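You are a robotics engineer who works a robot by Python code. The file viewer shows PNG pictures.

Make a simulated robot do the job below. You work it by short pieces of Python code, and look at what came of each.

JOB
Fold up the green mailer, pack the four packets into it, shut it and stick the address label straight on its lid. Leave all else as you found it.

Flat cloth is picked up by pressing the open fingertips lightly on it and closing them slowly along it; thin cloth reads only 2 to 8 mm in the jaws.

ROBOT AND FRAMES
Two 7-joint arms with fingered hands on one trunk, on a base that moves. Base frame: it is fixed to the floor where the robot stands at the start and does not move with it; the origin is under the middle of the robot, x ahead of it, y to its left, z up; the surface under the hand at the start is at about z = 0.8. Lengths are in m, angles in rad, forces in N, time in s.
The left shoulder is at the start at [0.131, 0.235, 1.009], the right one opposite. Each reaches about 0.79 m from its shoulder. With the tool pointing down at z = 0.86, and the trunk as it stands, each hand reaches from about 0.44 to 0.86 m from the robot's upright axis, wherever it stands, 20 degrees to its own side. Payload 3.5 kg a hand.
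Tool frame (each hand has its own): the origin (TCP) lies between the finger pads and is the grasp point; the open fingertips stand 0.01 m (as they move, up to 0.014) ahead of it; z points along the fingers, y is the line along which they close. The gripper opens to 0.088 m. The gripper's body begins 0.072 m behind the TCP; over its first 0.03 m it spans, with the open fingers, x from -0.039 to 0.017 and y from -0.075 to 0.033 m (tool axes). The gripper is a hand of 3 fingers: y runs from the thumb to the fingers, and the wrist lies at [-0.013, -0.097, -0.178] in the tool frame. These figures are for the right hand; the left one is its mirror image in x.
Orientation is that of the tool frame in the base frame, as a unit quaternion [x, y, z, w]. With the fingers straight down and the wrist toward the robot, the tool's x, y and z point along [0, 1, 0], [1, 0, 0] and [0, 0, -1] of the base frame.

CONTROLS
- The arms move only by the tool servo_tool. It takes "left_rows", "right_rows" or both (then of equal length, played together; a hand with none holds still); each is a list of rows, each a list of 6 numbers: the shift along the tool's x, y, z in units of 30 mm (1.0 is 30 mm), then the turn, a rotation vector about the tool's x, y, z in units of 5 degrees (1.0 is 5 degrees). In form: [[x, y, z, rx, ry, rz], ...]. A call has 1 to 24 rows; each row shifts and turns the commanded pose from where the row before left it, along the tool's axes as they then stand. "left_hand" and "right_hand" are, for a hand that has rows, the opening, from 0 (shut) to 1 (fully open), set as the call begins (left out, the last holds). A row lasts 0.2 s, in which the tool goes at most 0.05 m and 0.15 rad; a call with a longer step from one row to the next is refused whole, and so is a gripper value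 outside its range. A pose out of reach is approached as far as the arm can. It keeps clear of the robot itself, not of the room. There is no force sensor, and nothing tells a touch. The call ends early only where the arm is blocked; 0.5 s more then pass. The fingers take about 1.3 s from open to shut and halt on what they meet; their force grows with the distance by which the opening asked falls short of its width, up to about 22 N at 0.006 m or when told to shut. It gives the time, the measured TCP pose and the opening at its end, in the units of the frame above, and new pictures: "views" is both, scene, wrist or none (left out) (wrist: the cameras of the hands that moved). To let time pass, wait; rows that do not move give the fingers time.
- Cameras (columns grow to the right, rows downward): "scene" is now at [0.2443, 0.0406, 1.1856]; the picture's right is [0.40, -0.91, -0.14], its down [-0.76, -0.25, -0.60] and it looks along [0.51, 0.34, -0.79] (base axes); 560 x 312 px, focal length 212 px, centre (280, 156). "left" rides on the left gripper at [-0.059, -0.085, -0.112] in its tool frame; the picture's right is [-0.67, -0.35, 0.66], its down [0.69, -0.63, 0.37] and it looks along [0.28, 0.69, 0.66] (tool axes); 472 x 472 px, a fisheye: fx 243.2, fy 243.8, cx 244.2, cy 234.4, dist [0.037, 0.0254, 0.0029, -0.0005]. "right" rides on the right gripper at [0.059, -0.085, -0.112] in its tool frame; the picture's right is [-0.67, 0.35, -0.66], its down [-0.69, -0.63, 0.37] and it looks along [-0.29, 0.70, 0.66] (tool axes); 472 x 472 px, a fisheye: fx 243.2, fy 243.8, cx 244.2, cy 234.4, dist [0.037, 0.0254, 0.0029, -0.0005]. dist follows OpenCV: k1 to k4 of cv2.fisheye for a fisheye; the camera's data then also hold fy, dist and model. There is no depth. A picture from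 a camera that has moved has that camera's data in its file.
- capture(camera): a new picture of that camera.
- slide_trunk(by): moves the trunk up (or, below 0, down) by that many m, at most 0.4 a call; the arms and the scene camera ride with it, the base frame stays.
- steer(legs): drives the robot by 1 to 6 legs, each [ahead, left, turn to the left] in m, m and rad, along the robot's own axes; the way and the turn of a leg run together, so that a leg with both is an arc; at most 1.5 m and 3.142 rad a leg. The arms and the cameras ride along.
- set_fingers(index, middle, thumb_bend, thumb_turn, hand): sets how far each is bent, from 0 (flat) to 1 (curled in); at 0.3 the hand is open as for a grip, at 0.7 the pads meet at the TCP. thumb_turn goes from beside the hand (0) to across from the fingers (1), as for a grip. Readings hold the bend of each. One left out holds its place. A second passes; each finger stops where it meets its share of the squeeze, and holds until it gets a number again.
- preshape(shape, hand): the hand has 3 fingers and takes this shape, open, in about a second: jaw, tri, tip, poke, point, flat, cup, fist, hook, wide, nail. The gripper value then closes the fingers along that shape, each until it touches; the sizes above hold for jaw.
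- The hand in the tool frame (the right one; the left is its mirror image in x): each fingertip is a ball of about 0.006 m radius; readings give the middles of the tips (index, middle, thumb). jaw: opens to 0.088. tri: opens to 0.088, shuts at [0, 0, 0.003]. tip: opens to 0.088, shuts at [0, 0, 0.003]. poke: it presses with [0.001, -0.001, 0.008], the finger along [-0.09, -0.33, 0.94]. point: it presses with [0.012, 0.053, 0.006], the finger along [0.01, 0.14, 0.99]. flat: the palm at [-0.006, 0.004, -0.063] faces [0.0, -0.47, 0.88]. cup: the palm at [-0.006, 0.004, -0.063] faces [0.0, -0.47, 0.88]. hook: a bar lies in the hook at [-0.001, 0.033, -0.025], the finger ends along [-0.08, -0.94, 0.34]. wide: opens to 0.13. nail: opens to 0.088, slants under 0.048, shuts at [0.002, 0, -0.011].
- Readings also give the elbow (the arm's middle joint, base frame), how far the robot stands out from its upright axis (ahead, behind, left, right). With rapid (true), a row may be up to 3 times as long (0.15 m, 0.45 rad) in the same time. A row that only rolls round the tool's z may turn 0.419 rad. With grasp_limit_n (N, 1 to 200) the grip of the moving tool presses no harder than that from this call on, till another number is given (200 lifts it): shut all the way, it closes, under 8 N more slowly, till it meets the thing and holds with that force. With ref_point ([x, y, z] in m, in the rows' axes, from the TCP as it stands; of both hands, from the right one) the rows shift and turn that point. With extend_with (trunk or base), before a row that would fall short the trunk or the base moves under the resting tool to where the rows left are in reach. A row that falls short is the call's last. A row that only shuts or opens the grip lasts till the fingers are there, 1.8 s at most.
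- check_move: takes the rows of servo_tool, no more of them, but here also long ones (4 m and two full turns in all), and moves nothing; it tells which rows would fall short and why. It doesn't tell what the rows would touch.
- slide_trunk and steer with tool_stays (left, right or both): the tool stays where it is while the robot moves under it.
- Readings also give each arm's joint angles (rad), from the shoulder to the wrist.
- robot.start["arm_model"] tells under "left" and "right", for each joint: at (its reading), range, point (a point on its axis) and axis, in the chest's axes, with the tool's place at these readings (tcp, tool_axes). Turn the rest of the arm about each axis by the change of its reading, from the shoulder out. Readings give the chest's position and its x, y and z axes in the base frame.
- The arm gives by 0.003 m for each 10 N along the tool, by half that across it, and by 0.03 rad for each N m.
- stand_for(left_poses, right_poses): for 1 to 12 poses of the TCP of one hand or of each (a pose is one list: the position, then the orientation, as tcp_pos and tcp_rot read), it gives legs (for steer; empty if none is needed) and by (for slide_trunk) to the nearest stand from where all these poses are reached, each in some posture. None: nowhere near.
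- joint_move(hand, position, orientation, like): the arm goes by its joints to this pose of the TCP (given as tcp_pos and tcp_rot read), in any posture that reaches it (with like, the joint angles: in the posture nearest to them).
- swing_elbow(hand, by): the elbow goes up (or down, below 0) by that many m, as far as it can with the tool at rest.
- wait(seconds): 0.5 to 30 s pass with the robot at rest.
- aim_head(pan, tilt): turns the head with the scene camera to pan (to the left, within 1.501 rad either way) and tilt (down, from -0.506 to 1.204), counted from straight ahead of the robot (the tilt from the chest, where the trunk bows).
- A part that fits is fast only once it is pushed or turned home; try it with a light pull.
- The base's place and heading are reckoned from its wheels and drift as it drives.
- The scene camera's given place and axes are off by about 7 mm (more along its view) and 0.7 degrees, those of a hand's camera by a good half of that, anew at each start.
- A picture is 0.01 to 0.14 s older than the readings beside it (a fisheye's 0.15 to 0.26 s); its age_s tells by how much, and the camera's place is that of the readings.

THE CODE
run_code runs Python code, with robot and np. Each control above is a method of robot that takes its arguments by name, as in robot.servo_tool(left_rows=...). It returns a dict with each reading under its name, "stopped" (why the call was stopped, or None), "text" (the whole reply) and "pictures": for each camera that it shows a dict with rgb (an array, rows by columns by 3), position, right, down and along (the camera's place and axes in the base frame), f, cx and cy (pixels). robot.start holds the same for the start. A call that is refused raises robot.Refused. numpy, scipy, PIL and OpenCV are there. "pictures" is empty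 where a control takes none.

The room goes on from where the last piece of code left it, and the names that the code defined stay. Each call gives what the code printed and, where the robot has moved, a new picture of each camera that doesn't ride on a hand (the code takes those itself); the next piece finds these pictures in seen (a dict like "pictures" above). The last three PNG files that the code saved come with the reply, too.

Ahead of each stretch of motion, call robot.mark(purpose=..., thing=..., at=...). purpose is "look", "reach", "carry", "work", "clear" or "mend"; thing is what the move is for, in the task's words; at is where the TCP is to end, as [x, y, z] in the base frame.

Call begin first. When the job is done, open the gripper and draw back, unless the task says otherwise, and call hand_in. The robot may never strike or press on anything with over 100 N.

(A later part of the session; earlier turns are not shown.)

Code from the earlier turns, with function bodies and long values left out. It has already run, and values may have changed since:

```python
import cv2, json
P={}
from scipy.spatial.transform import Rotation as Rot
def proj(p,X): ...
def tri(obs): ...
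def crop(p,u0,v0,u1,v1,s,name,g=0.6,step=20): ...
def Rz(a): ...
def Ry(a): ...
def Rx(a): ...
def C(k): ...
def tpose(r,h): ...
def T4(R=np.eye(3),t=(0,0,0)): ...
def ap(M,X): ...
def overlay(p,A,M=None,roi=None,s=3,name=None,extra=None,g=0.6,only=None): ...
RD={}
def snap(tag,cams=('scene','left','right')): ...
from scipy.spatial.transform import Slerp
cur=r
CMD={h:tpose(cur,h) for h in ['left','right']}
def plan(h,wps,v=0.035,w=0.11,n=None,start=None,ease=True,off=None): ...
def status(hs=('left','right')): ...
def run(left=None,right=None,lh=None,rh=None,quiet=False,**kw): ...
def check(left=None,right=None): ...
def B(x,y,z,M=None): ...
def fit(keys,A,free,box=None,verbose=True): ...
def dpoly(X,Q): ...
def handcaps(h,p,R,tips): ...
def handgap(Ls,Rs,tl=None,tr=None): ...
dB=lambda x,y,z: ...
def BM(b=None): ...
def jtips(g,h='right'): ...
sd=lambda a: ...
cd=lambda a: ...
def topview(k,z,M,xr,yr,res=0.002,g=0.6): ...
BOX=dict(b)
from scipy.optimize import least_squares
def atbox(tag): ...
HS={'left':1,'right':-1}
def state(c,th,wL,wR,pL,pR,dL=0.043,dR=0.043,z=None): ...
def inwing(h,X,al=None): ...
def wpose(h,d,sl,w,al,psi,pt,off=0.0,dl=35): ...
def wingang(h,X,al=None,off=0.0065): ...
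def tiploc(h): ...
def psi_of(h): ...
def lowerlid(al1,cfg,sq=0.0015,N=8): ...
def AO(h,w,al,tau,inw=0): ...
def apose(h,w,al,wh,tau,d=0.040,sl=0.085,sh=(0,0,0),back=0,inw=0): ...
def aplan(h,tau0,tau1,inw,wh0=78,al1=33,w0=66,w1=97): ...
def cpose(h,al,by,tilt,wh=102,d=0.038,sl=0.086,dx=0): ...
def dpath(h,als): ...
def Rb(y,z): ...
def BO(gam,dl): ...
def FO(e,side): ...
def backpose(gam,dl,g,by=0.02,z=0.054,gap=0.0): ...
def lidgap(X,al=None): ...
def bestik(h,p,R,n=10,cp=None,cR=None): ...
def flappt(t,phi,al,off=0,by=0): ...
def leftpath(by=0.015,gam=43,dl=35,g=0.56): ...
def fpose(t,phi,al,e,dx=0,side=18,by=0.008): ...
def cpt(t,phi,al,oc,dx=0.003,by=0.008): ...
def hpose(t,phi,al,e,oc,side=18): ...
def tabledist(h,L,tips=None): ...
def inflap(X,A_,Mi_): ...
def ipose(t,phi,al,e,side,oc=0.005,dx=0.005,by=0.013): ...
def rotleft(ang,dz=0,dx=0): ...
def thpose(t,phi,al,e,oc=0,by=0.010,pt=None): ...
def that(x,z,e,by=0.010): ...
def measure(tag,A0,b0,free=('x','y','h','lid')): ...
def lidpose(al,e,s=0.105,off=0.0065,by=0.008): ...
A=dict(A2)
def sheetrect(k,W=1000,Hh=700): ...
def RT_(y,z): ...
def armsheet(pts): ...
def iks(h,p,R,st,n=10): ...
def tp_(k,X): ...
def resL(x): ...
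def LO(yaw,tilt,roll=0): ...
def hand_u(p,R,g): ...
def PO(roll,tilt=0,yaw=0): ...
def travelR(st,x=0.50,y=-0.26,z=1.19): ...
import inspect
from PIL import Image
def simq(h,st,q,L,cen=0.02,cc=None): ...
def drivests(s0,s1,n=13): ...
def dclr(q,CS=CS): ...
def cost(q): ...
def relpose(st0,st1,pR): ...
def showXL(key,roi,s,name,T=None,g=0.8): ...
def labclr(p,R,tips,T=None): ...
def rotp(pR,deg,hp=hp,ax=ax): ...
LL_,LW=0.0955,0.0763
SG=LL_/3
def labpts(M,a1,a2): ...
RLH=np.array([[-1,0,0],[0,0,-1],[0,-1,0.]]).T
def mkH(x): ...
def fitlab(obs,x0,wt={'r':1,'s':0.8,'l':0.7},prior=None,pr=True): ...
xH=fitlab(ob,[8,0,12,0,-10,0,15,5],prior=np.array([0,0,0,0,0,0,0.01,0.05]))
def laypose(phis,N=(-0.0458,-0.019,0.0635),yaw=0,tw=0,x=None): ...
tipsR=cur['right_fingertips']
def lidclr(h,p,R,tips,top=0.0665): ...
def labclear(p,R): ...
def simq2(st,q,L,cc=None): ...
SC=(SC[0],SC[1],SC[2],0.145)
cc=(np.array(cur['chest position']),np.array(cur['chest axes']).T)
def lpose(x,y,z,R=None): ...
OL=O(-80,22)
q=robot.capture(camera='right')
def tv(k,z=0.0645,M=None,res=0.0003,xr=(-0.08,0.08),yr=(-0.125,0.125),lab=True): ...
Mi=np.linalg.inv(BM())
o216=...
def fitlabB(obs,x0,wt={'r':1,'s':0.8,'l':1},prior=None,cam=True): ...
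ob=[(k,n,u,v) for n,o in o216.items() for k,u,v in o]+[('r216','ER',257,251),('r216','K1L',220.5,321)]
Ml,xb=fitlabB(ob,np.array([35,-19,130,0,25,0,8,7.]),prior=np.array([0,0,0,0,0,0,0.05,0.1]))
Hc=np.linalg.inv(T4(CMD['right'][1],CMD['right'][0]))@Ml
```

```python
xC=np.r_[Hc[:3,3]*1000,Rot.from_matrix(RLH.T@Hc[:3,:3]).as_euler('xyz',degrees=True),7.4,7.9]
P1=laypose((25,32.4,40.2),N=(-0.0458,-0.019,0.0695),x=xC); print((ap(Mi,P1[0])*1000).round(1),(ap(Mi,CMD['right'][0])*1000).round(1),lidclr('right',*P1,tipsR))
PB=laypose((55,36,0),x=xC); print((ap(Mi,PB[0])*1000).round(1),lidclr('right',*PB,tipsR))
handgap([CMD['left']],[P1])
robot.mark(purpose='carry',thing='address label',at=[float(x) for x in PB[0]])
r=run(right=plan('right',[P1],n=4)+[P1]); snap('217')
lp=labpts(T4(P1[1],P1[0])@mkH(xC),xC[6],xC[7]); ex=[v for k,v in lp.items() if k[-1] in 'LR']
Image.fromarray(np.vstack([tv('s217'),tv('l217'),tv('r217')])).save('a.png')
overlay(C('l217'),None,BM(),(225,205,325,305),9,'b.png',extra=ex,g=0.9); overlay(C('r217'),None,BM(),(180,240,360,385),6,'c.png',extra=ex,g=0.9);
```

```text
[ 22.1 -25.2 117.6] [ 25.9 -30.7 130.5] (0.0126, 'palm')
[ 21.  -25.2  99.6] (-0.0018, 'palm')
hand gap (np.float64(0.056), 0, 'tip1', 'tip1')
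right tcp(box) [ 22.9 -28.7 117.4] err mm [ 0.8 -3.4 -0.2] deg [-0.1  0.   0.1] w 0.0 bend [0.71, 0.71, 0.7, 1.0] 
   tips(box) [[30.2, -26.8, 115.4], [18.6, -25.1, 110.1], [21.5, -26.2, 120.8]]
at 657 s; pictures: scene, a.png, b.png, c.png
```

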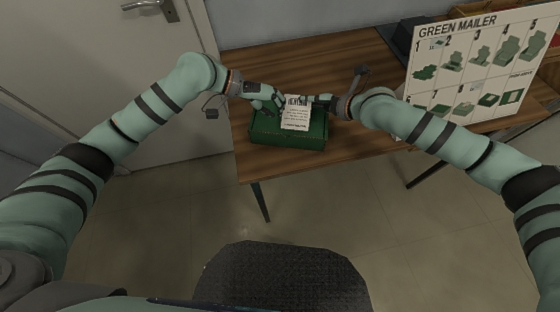

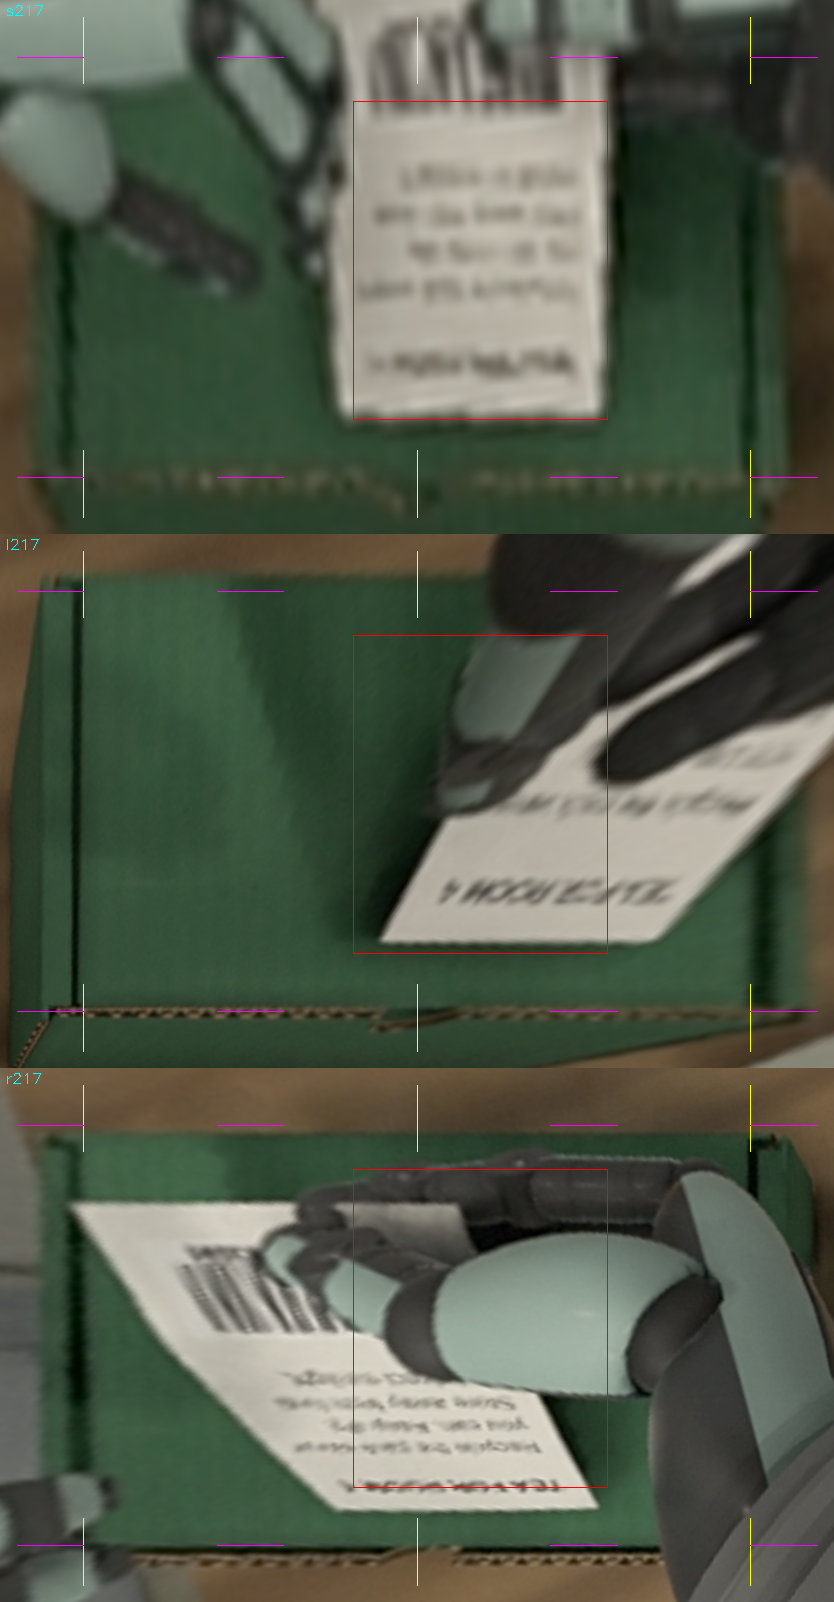

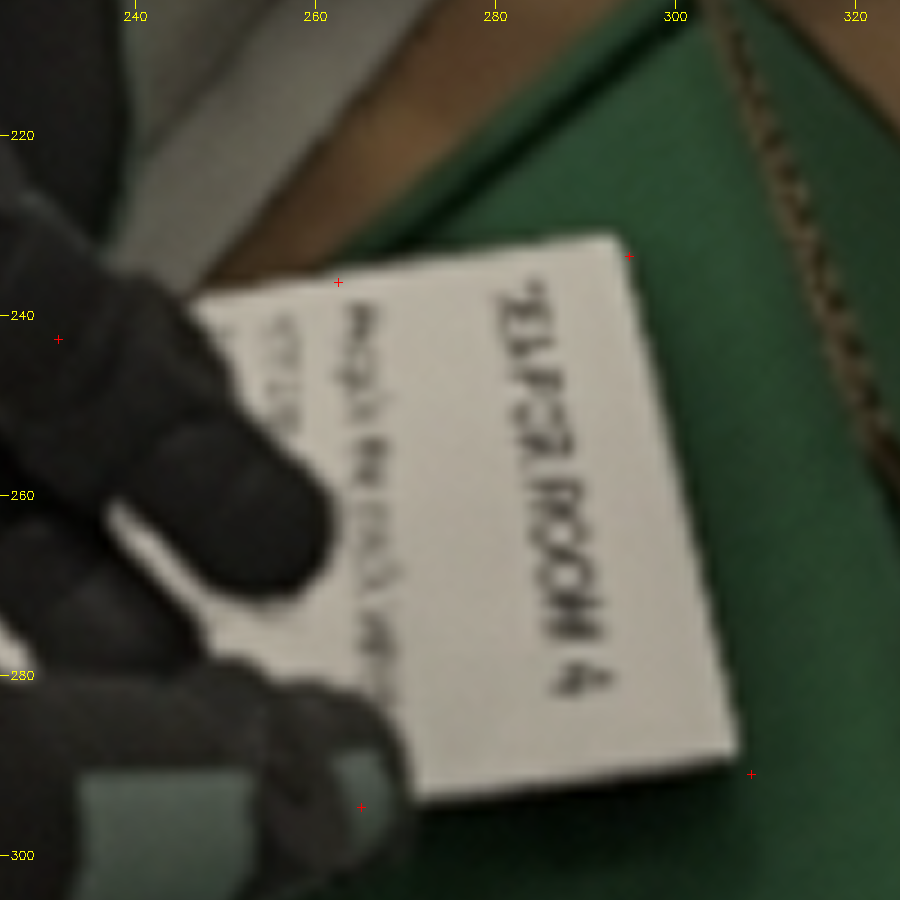

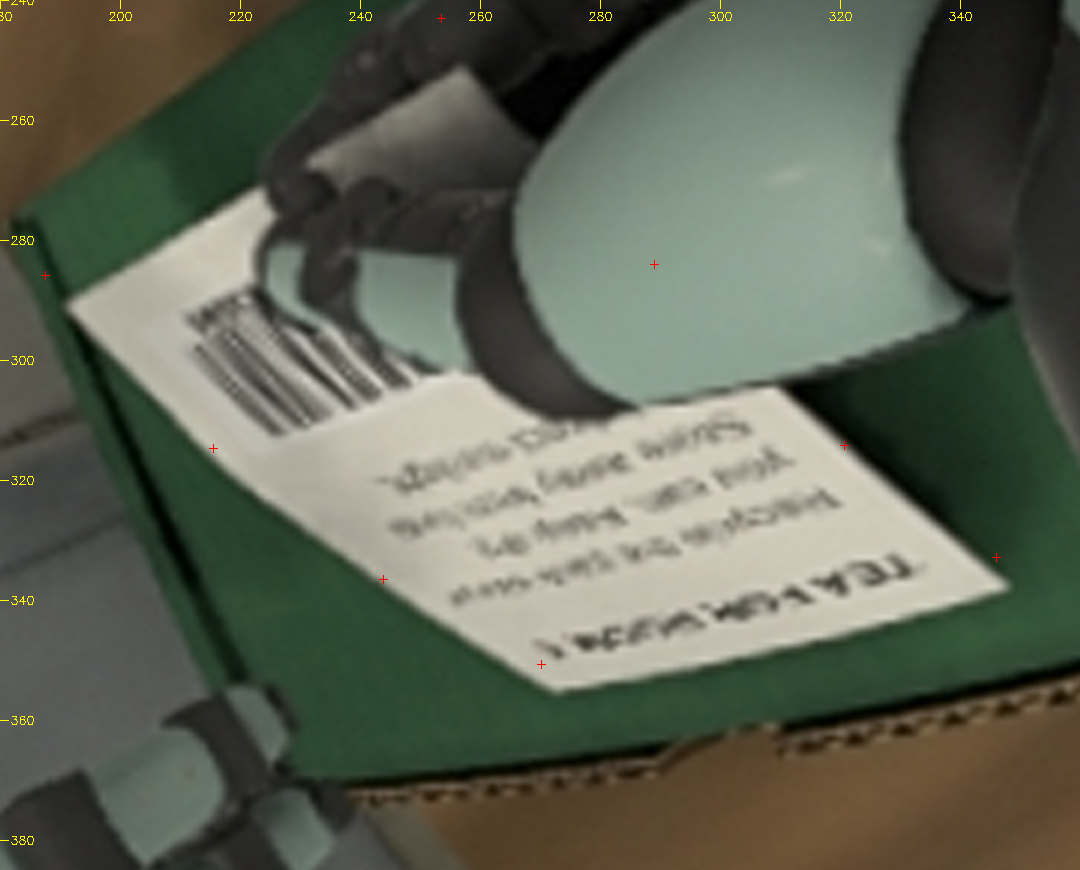

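```python
for ph in [(25,32.4,40.2),(33,38,30),(41,43,17),(48,46,4),(50,45,0),(52,46,0),(55,44,0),(58,42,0),(45,50,0)]:
    p,R=laypose(ph,N=(-0.0458,-0.018,0.0635),x=xC); print(ph,(ap(Mi,p)*1000).round(1),lidclr('right',p,R,tipsR),lidclr('right',p,R,jtips(0.15)))
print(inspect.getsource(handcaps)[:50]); print(HS if len(str(HS))<800 else type(HS))
```

```text
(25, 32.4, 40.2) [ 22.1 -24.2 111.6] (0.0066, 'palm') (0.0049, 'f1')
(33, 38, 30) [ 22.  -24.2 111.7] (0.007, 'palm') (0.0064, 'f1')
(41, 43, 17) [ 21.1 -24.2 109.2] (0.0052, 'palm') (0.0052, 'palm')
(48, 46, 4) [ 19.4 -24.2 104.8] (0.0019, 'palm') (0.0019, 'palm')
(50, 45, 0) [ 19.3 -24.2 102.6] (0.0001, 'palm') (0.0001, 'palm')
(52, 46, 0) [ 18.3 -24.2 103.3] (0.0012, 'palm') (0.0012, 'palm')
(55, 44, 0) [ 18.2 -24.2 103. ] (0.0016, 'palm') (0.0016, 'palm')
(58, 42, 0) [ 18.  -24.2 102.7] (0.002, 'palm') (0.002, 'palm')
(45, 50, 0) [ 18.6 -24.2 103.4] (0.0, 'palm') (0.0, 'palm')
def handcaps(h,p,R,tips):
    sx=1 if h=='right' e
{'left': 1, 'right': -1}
at 657 s; pictures: none, as the robot has not moved
```

```python
Nt=(-0.0458,-0.0178,0.0635)
Lp=[laypose((25,32.4,40.2),N=(Nt[0],Nt[1],0.0665),x=xC)]+[laypose(ph,N=Nt,x=xC) for ph in [(25,32.4,40.2),(29,35,35),(35,39,27),(41,43,18),(47,46,10),(52,47,4),(52,47,4)]]
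print([lidclr('right',*x,tipsR)[0] for x in Lp]); check(right=Lp); handgap([CMD['left']],Lp)
robot.mark(purpose='carry',thing='address label',at=[float(x) for x in Lp[-1][0]])
r=run(right=Lp); snap('218'); print(cur['right_joint angles'])
lp=labpts(T4(Lp[-1][1],Lp[-1][0])@mkH(xC),-5,-43); ex=[v for k,v in lp.items() if k[-1] in 'LR']
Image.fromarray(np.vstack([tv('s218'),tv('l218'),tv('r218')])).save('a.png')
overlay(C('l218'),None,BM(),(205,185,345,325),7,'b.png',extra=ex,g=0.9); overlay(C('r218'),None,BM(),(150,220,370,440),5,'c.png',extra=ex,g=0.9);
```

```text
[0.0096, 0.0066, 0.0067, 0.0066, 0.0057, 0.0048, 0.0038, 0.0038]
right every row is in reach
right fingertips at the last pose, as now bent (base frame): [[0.433, 0.397, 0.909], [0.425, 0.399, 0.898], [0.423, 0.398, 0.909]]
hand gap (np.float64(0.054), 6, 'tip1', 'tip2')
right tcp(box) [ 19.2 -27.1 104.2] err mm [ 1.4 -3.1 -1.7] deg [-0.1 -0.2  0.2] w 0.0 bend [0.71, 0.71, 0.7, 1.0] 
   tips(box) [[26.6, -25.2, 105.8], [18.7, -23.6, 95.8], [16.4, -24.7, 106.6]]
[0.703, 0.651, -0.846, 1.641, 0.775, -0.281, 2.22]
at 659 s; pictures: scene, a.png, b.png, c.png
```

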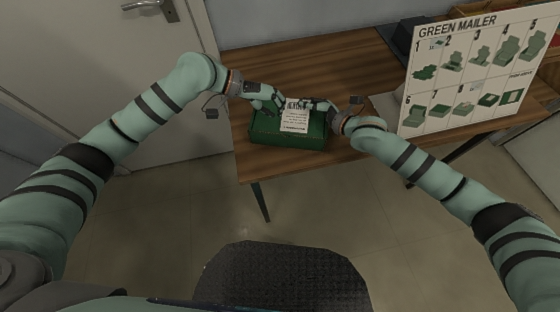

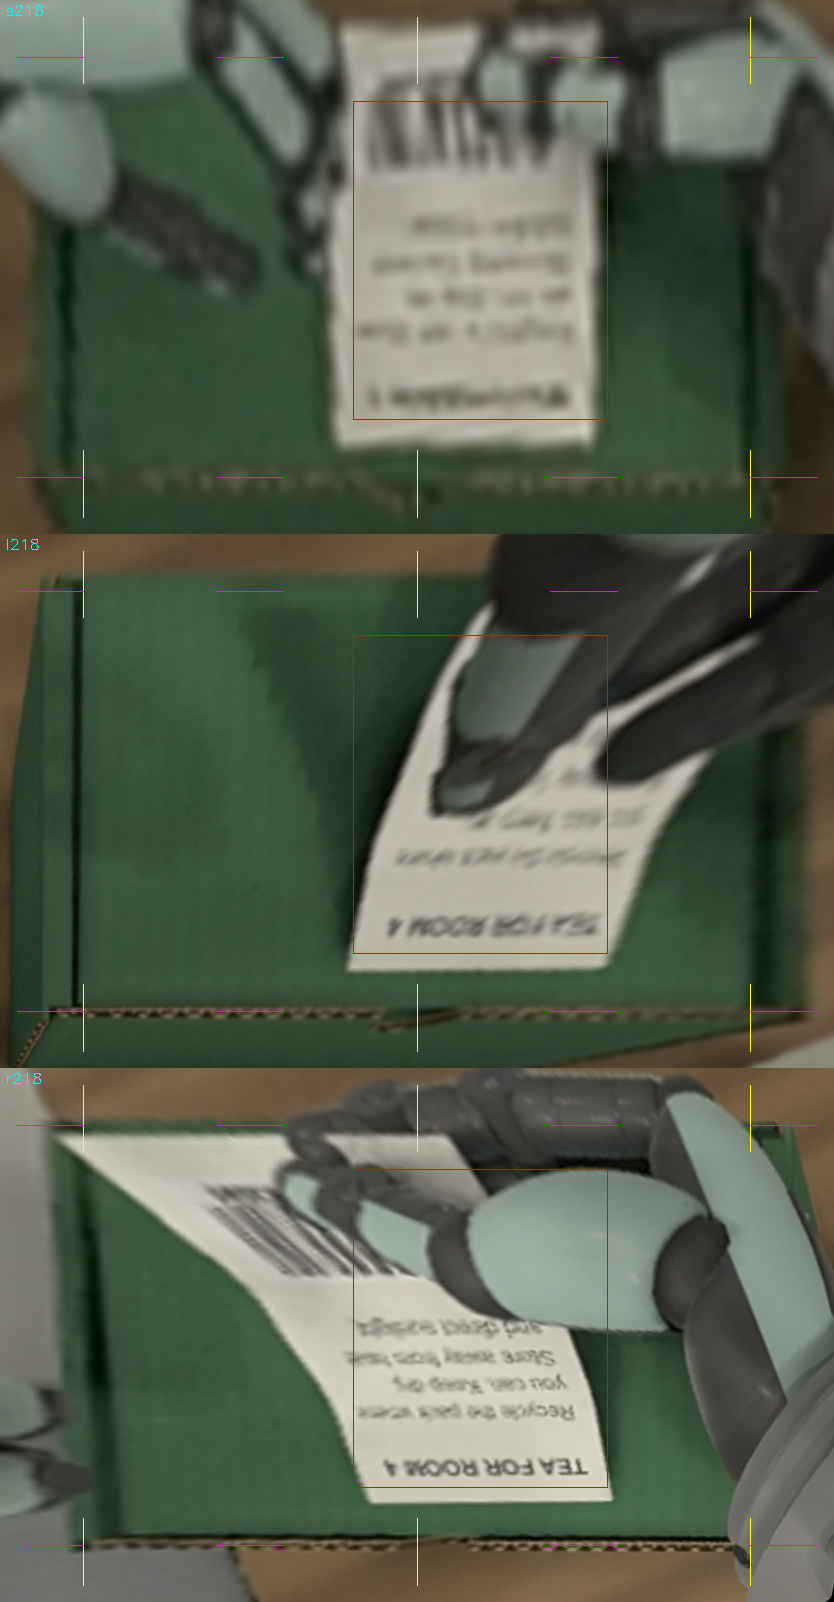

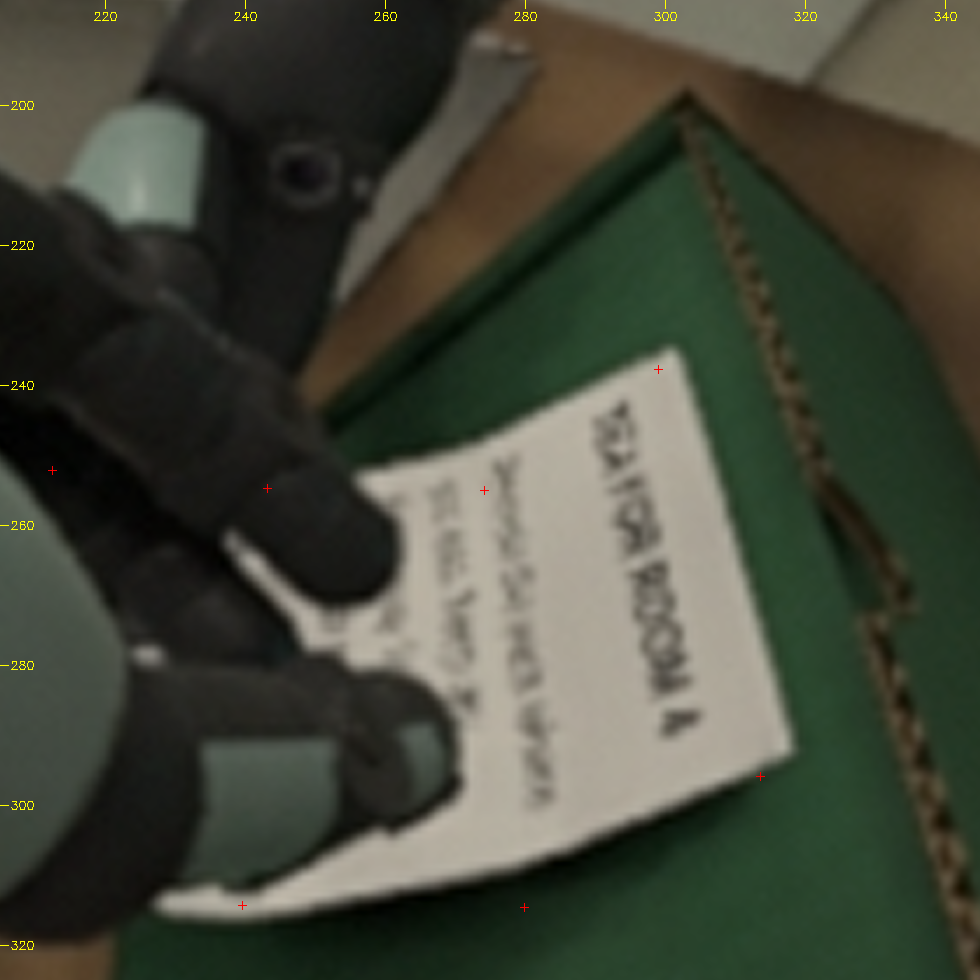

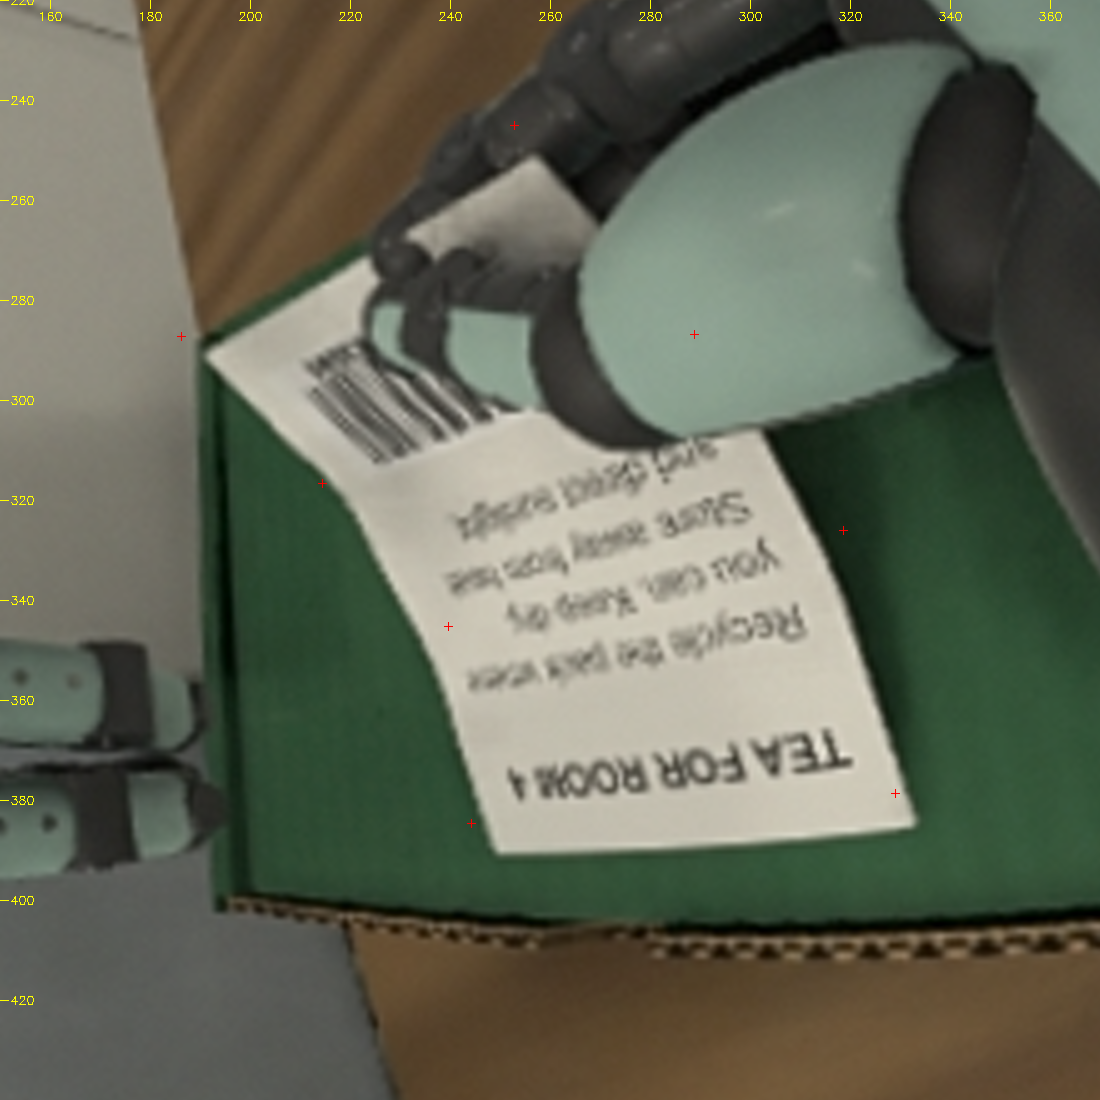

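```python
ob=[('l218','NL',318.7,292.8),('l218','NR',301.6,234.3),('l218','K2R',273,248),('l218','K2L',281,308),('r218','EL',190.7,291.3),('r218','ER',257,251),('r218','K1L',220.5,321.5),('r218','K2L',238.5,356),('r218','NL',249,391),('r218','NR',333.3,385.2)]
Ml,xb=fitlabB(ob,np.array([27,-19,112,0,52,0,-15,-20.]),prior=np.array([0,0,0,0,0,0,0.01,0.01]))
K1=ap(Mi,labpts(Ml,xb[6],xb[7])['K1']); hh=K1[2]-0.0645; print('N when flat',K1[0]-np.sqrt(SG**2-hh**2)-SG, np.degrees(np.arcsin(hh/SG)))
Lq=lpose(-0.034,-0.016,0.0635)
Ll=plan('left',[(lpose(-0.042,0.005,0.096)[0],OL),(lpose(-0.037,-0.014,0.078)[0],OL),Lq],v=0.012)
handgap(Ll,[CMD['right']]); check(left=Ll)
lp=labpts(Ml,xb[6],xb[7]); S2=np.array([lp['K1L'],lp['K1R'],lp['K2R'],lp['K2L']]); S3=np.array([lp['K2L'],lp['K2R'],lp['NR'],lp['NL']])
for p,R in Ll:
    X=np.array([p+R@np.array(t) for t in cur['left_fingertips']]); print((ap(Mi,X[2])*1000).round(1),((dpoly(X,S2)-0.006)*1000).round(1),((dpoly(X,S3)-0.006)*1000).round(1))
print(cur['left_fingertips'])
```

```text
E mm [ 25.9 -16.4 112. ] twist 0.4 phi1 54.0 yaw 0.6 a -22.2 -16.7 cam [ 0.3 -0.5  2.5 -0.3  0.5 -2.5] maxres 1.0
{'K1': [7.2, -16.8, 86.2], 'K2': [-19.9, -17.2, 69.5], 'N': [-50.6, -17.5, 61.2], 'NL': [-51.0, 20.6, 61.0], 'NR': [-50.2, -55.7, 61.5]}
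N when flat -0.04790316810746273 43.068508494572136
hand gap (np.float64(0.008), 8, 'f1', 'tbase')
left every row is in reach
left fingertips at the last pose, as now bent (base frame): [[0.371, 0.391, 0.878], [0.385, 0.391, 0.877], [0.376, 0.409, 0.871]]
[-42.   40.3 109.2] [47.5 39.2 43.4] [47.1 42.5 42.3]
[-43.1  30.6 108.2] [47.2 38.7 40.1] [46.3 41.5 38.6]
[-43.6  19.3 105.7] [45.4 36.9 37.3] [44.  39.2 35.3]
[-43.3   9.1 102.4] [42.4 33.9 34.4] [40.7 35.8 31.9]
[-42.1  -0.5  98.1] [38.1 29.6 30.2] [36.2 31.3 27.4]
[-39.8 -10.   90.5] [30.5 21.9 22.9] [28.2 23.4 19.5]
[-37.6 -15.3  81.3] [22.  12.9 15.3] [18.7 13.9 10. ]
[-35.8 -16.8  72.7] [14.9  4.7 10.3] [9.9 5.1 1.2]
[-34.9 -17.   67.9] [11.7  0.1  9.1] [ 5.1  0.2 -3.7]
[[-0.0051, 0.0095, 0.0023], [0.0094, 0.0088, 0.0033], [-0.001, -0.0103, 0.0038]]
at 659 s; pictures: scene
```

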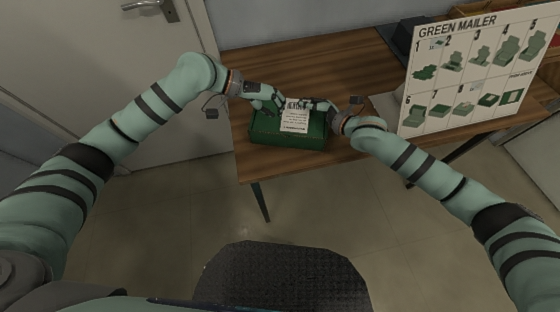

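```python
thumb=np.array(cur['left_fingertips'][2])
Lq=lpose(-0.0345,-0.009,0.0608)
Ll=plan('left',[(lpose(-0.041,0.008,0.092)[0],OL),(lpose(-0.036,-0.007,0.074)[0],OL)],v=0.016,ease=False)+[lpose(-0.035,-0.009,0.067),lpose(-0.0345,-0.009,0.063),Lq,Lq,Lq]
Rq=(CMD['right'][0]+dB(0.0015,-0.0008,0),CMD['right'][1])
handgap(Ll,[Rq])
robot.mark(purpose='work',thing='address label',at=[float(x) for x in Lq[0]])
r=run(left=Ll,right=[Rq]); snap('219'); print(cur['left_fingertips'])
Image.fromarray(np.vstack([tv('s219',0.063),tv('l219',0.063),tv('r219',0.063)])).save('a.png')
crop(C('l219'),120,160,400,420,4,'b.png',g=0.9); crop(C('r219'),130,220,370,460,4.5,'c.png',g=0.9);
```

```text
hand gap (np.float64(0.014), 8, 'f1', 'tip2')
left tcp(box) [-32.3 -18.7  76.8] err mm [-0.1 -1.9  2.6] deg [-0.  0. -0.] w 0.0072 bend [0.67, 0.67, 0.66, 1.0] 
   tips(box) [[-35.7, -29.1, 78.2], [-21.5, -26.4, 77.0], [-34.2, -10.6, 71.5]]
right tcp(box) [ 19.4 -28.8 105. ] err mm [ 0.1 -3.9 -0.9] deg [-0.1 -0.3  0.1] w 0.0 bend [0.71, 0.71, 0.7, 1.0] 
   tips(box) [[26.8, -26.9, 106.6], [18.9, -25.3, 96.6], [16.6, -26.4, 107.4]]
[[-0.0051, 0.0095, 0.0023], [0.0094, 0.0088, 0.0033], [-0.0006, -0.0097, 0.0018]]
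at 661 s; pictures: scene, a.png, b.png, c.png
```

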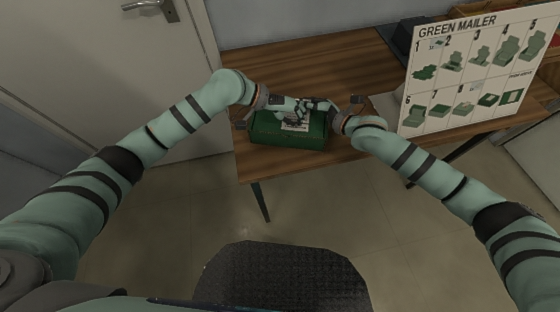

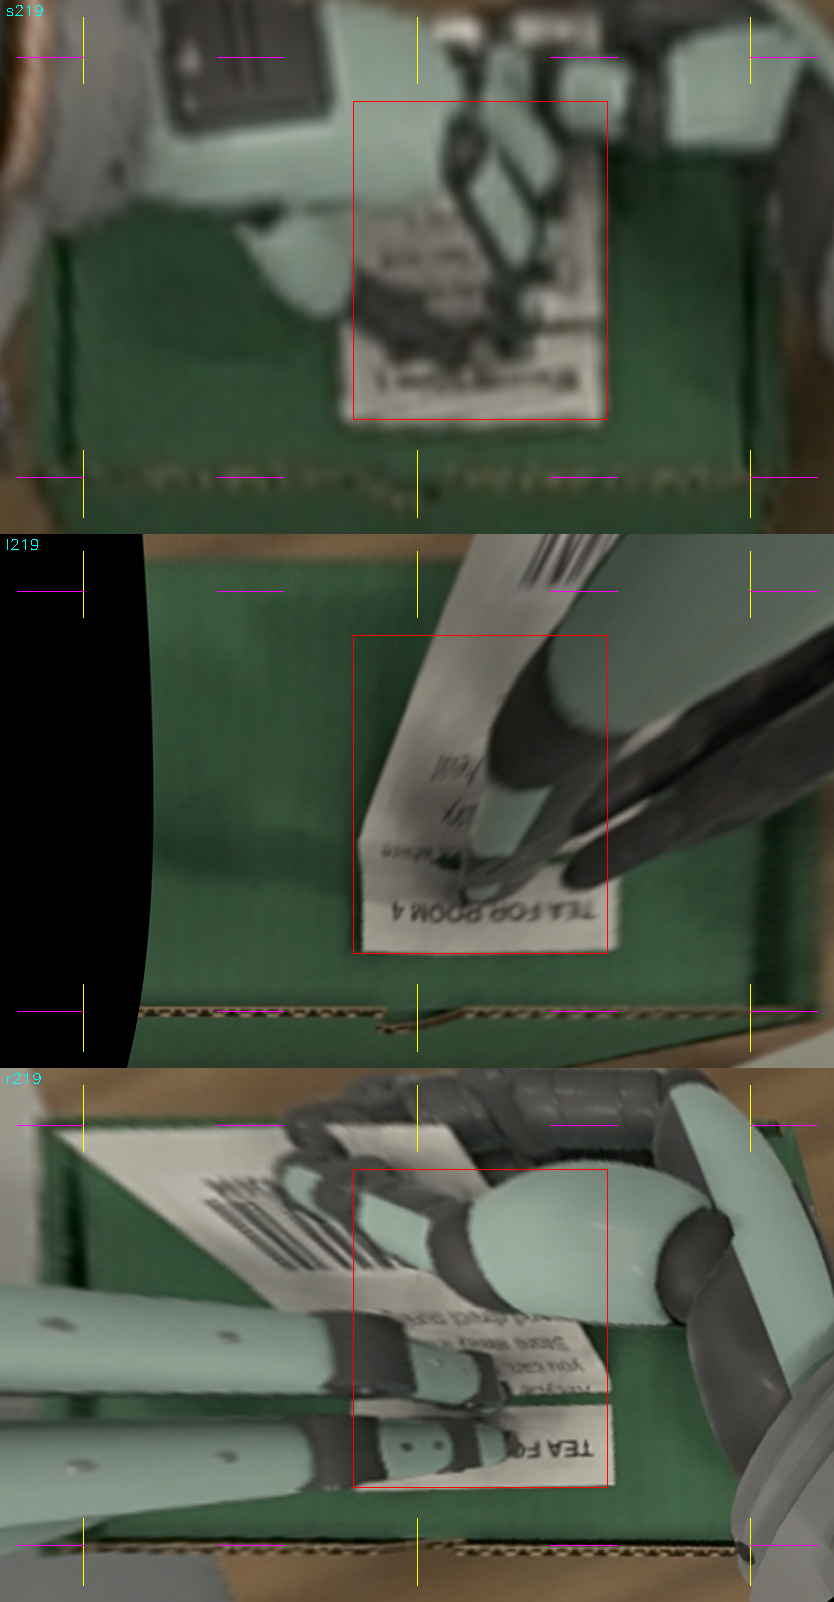

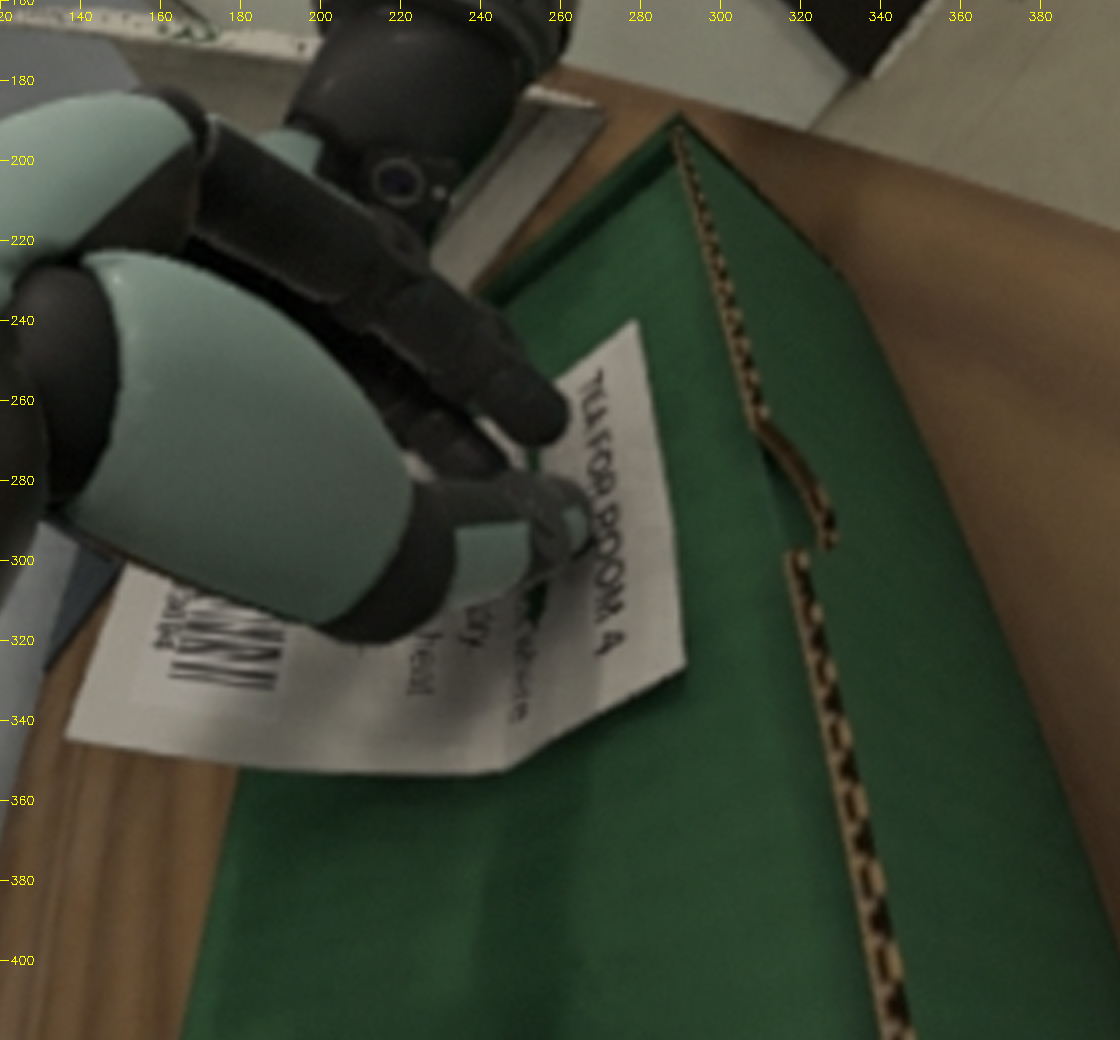

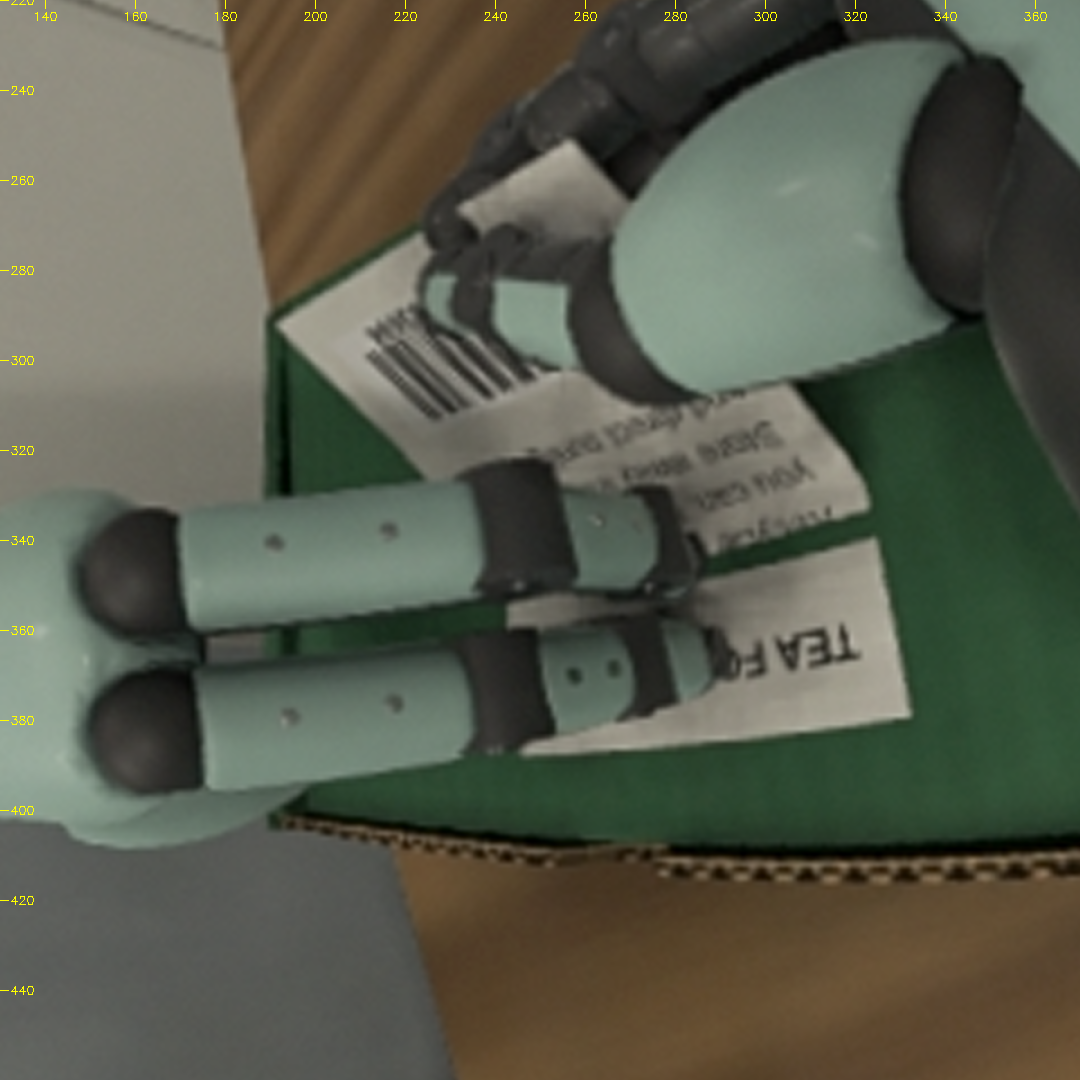

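```python
gH=0.55; tr=np.array(jtips(gH)); 
RH=Rb((cd(5),0,sd(5)),(0,cd(58),-sd(58)))
def hold(z,y=-0.102,x=0.0):
    mid=(tr[1]+tr[2])/2; return B(x,y,z+0.006)-RH@mid,RH
Hh=hold(0.082); Hd=hold(0.0635)
print([(ap(Mi,Hd[0]+RH@t)*1000).round(1).tolist() for t in tr])
p0,R0_=CMD['right']; w1=(p0+dB(0.017,0,0.025),R0_)
Rm=Slerp([0,1],Rot.from_matrix([R0_,RH]))([0.45]).as_matrix()[0]
Lr=[(p0,R0_),(p0+dB(0.003,0,0.004),R0_)]; Lr+=plan('right',[w1,(B(0.036,-0.075,0.135),Rm),(Hh[0]+dB(0.003,-0.002,0.012),RH),Hh],v=0.018,w=0.12,start=Lr[-1])
print(len(Lr),simq2(SC,np.array(cur['right_joint angles']),Lr+[Hd],cc=cc)[:4]); check(right=Lr+[Hd])
for g in (0.2,gH): handgap([CMD['left']],Lr,tr=jtips(g)); print([lidclr('right',*x,jtips(g))[0] for x in Lr])
handgap([lpose(x,-0.043,0.062) for x in (-0.035,0,0.035)],[Hd],tr=jtips(gH))
```

```text
[[29.4, -93.7, 76.7], [30.6, -105.5, 69.3], [-30.6, -98.5, 69.7]]
16 (array([ 0.92130726,  0.89274742, -1.04343329,  1.88327714,  0.73861075,
       -0.93674581,  1.84236569]), 0.59, 0.0, 0.108)
right every row is in reach
right fingertips at the last pose, as now bent (base frame): [[0.405, 0.328, 0.876], [0.402, 0.316, 0.868], [0.396, 0.324, 0.873]]
hand gap (np.float64(0.007), 0, 'f1', 'tip2')
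[0.0038, 0.0078, 0.0154, 0.0276, 0.035, 0.0407, 0.0462, 0.049, 0.0499, 0.0494, 0.0468, 0.0425, 0.0367, 0.0296, 0.0214, 0.0138]
hand gap (np.float64(-0.003), 0, 'f1', 'tip2')
[0.0012, 0.0052, 0.0128, 0.025, 0.0315, 0.0382, 0.0428, 0.0448, 0.0466, 0.047, 0.0453, 0.0419, 0.0369, 0.0306, 0.0224, 0.0149]
hand gap (np.float64(0.02), 2, 'tip0', 'tip0')
at 661 s; pictures: scene
```

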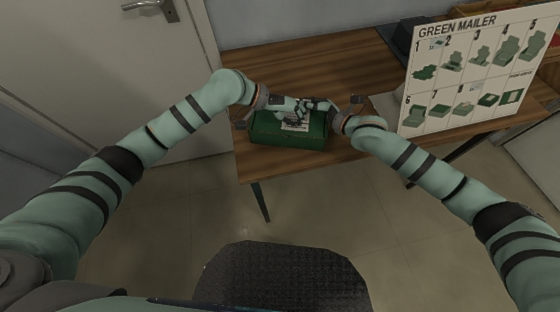

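```python
gH=0.18; tr=np.array(jtips(gH)); RH=Rb((cd(10),0,sd(10)),(0,cd(58),-sd(58)))
Hh=hold(0.080); Hd=hold(0.0635); print([(ap(Mi,Hd[0]+RH@t)*1000).round(1).tolist() for t in tr])
Rm=Slerp([0,1],Rot.from_matrix([R0_,RH]))([0.45]).as_matrix()[0]
Lr=[(p0,R0_),(p0,R0_),(p0+dB(0.002,0,0.003),R0_)]; Lr+=plan('right',[w1,(B(0.036,-0.075,0.135),Rm),(Hh[0]+dB(0.003,-0.002,0.012),RH),Hh],v=0.018,w=0.12,start=Lr[-1])
check(right=Lr+[Hd]); handgap([CMD['left']],Lr,tr=jtips(gH))
robot.mark(purpose='clear',thing='address label',at=[float(x) for x in Hh[0]])
r=run(right=Lr+[Lr[-1]],rh=gH); snap('220'); status(['left']); print(cur['left_fingertips'],cur['right_joint angles'])
Image.fromarray(np.vstack([tv('s220',0.063),tv('l220',0.063),tv('r220',0.063)])).save('a.png')
crop(C('l220'),120,160,400,420,4,'b.png',g=0.9); crop(C('r220'),60,160,400,472,3.3,'c.png',g=0.9);
```

```text
[[13.1, -93.7, 76.6], [14.6, -105.5, 69.2], [-14.6, -98.5, 69.8]]
right every row is in reach
right fingertips at the last pose, as now bent (base frame): [[0.405, 0.328, 0.876], [0.403, 0.316, 0.869], [0.396, 0.324, 0.873]]
hand gap (np.float64(0.007), 0, 'f1', 'tip2')
right tcp(box) [   2.1 -103.    91.5] err mm [ 2.5 -3.5  1. ] deg [ 0.2 -0.2 -0.1] w 0.0154 bend [0.63, 0.62, 0.63, 1.0] 
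   tips(box) [[16.1, -97.2, 94.4], [17.6, -110.3, 85.4], [-11.7, -101.2, 86.9]]
left tcp(box) [-31.7 -19.2  77. ] err mm [ 0.4 -2.3  2.8] deg [-0.  -0.1 -0. ] w 0.0098 bend [0.67, 0.67, 0.64, 1.0] 
   tips(box) [[-35.2, -29.5, 78.4], [-20.9, -26.9, 77.3], [-33.3, -9.6, 71.5]]
[[-0.0051, 0.0095, 0.0023], [0.0094, 0.0088, 0.0033], [0.0, -0.011, 0.0015]] [0.977, 0.963, -1.131, 1.958, 0.576, -0.902, 2.0]
at 666 s; pictures: scene, a.png, b.png, c.png
```

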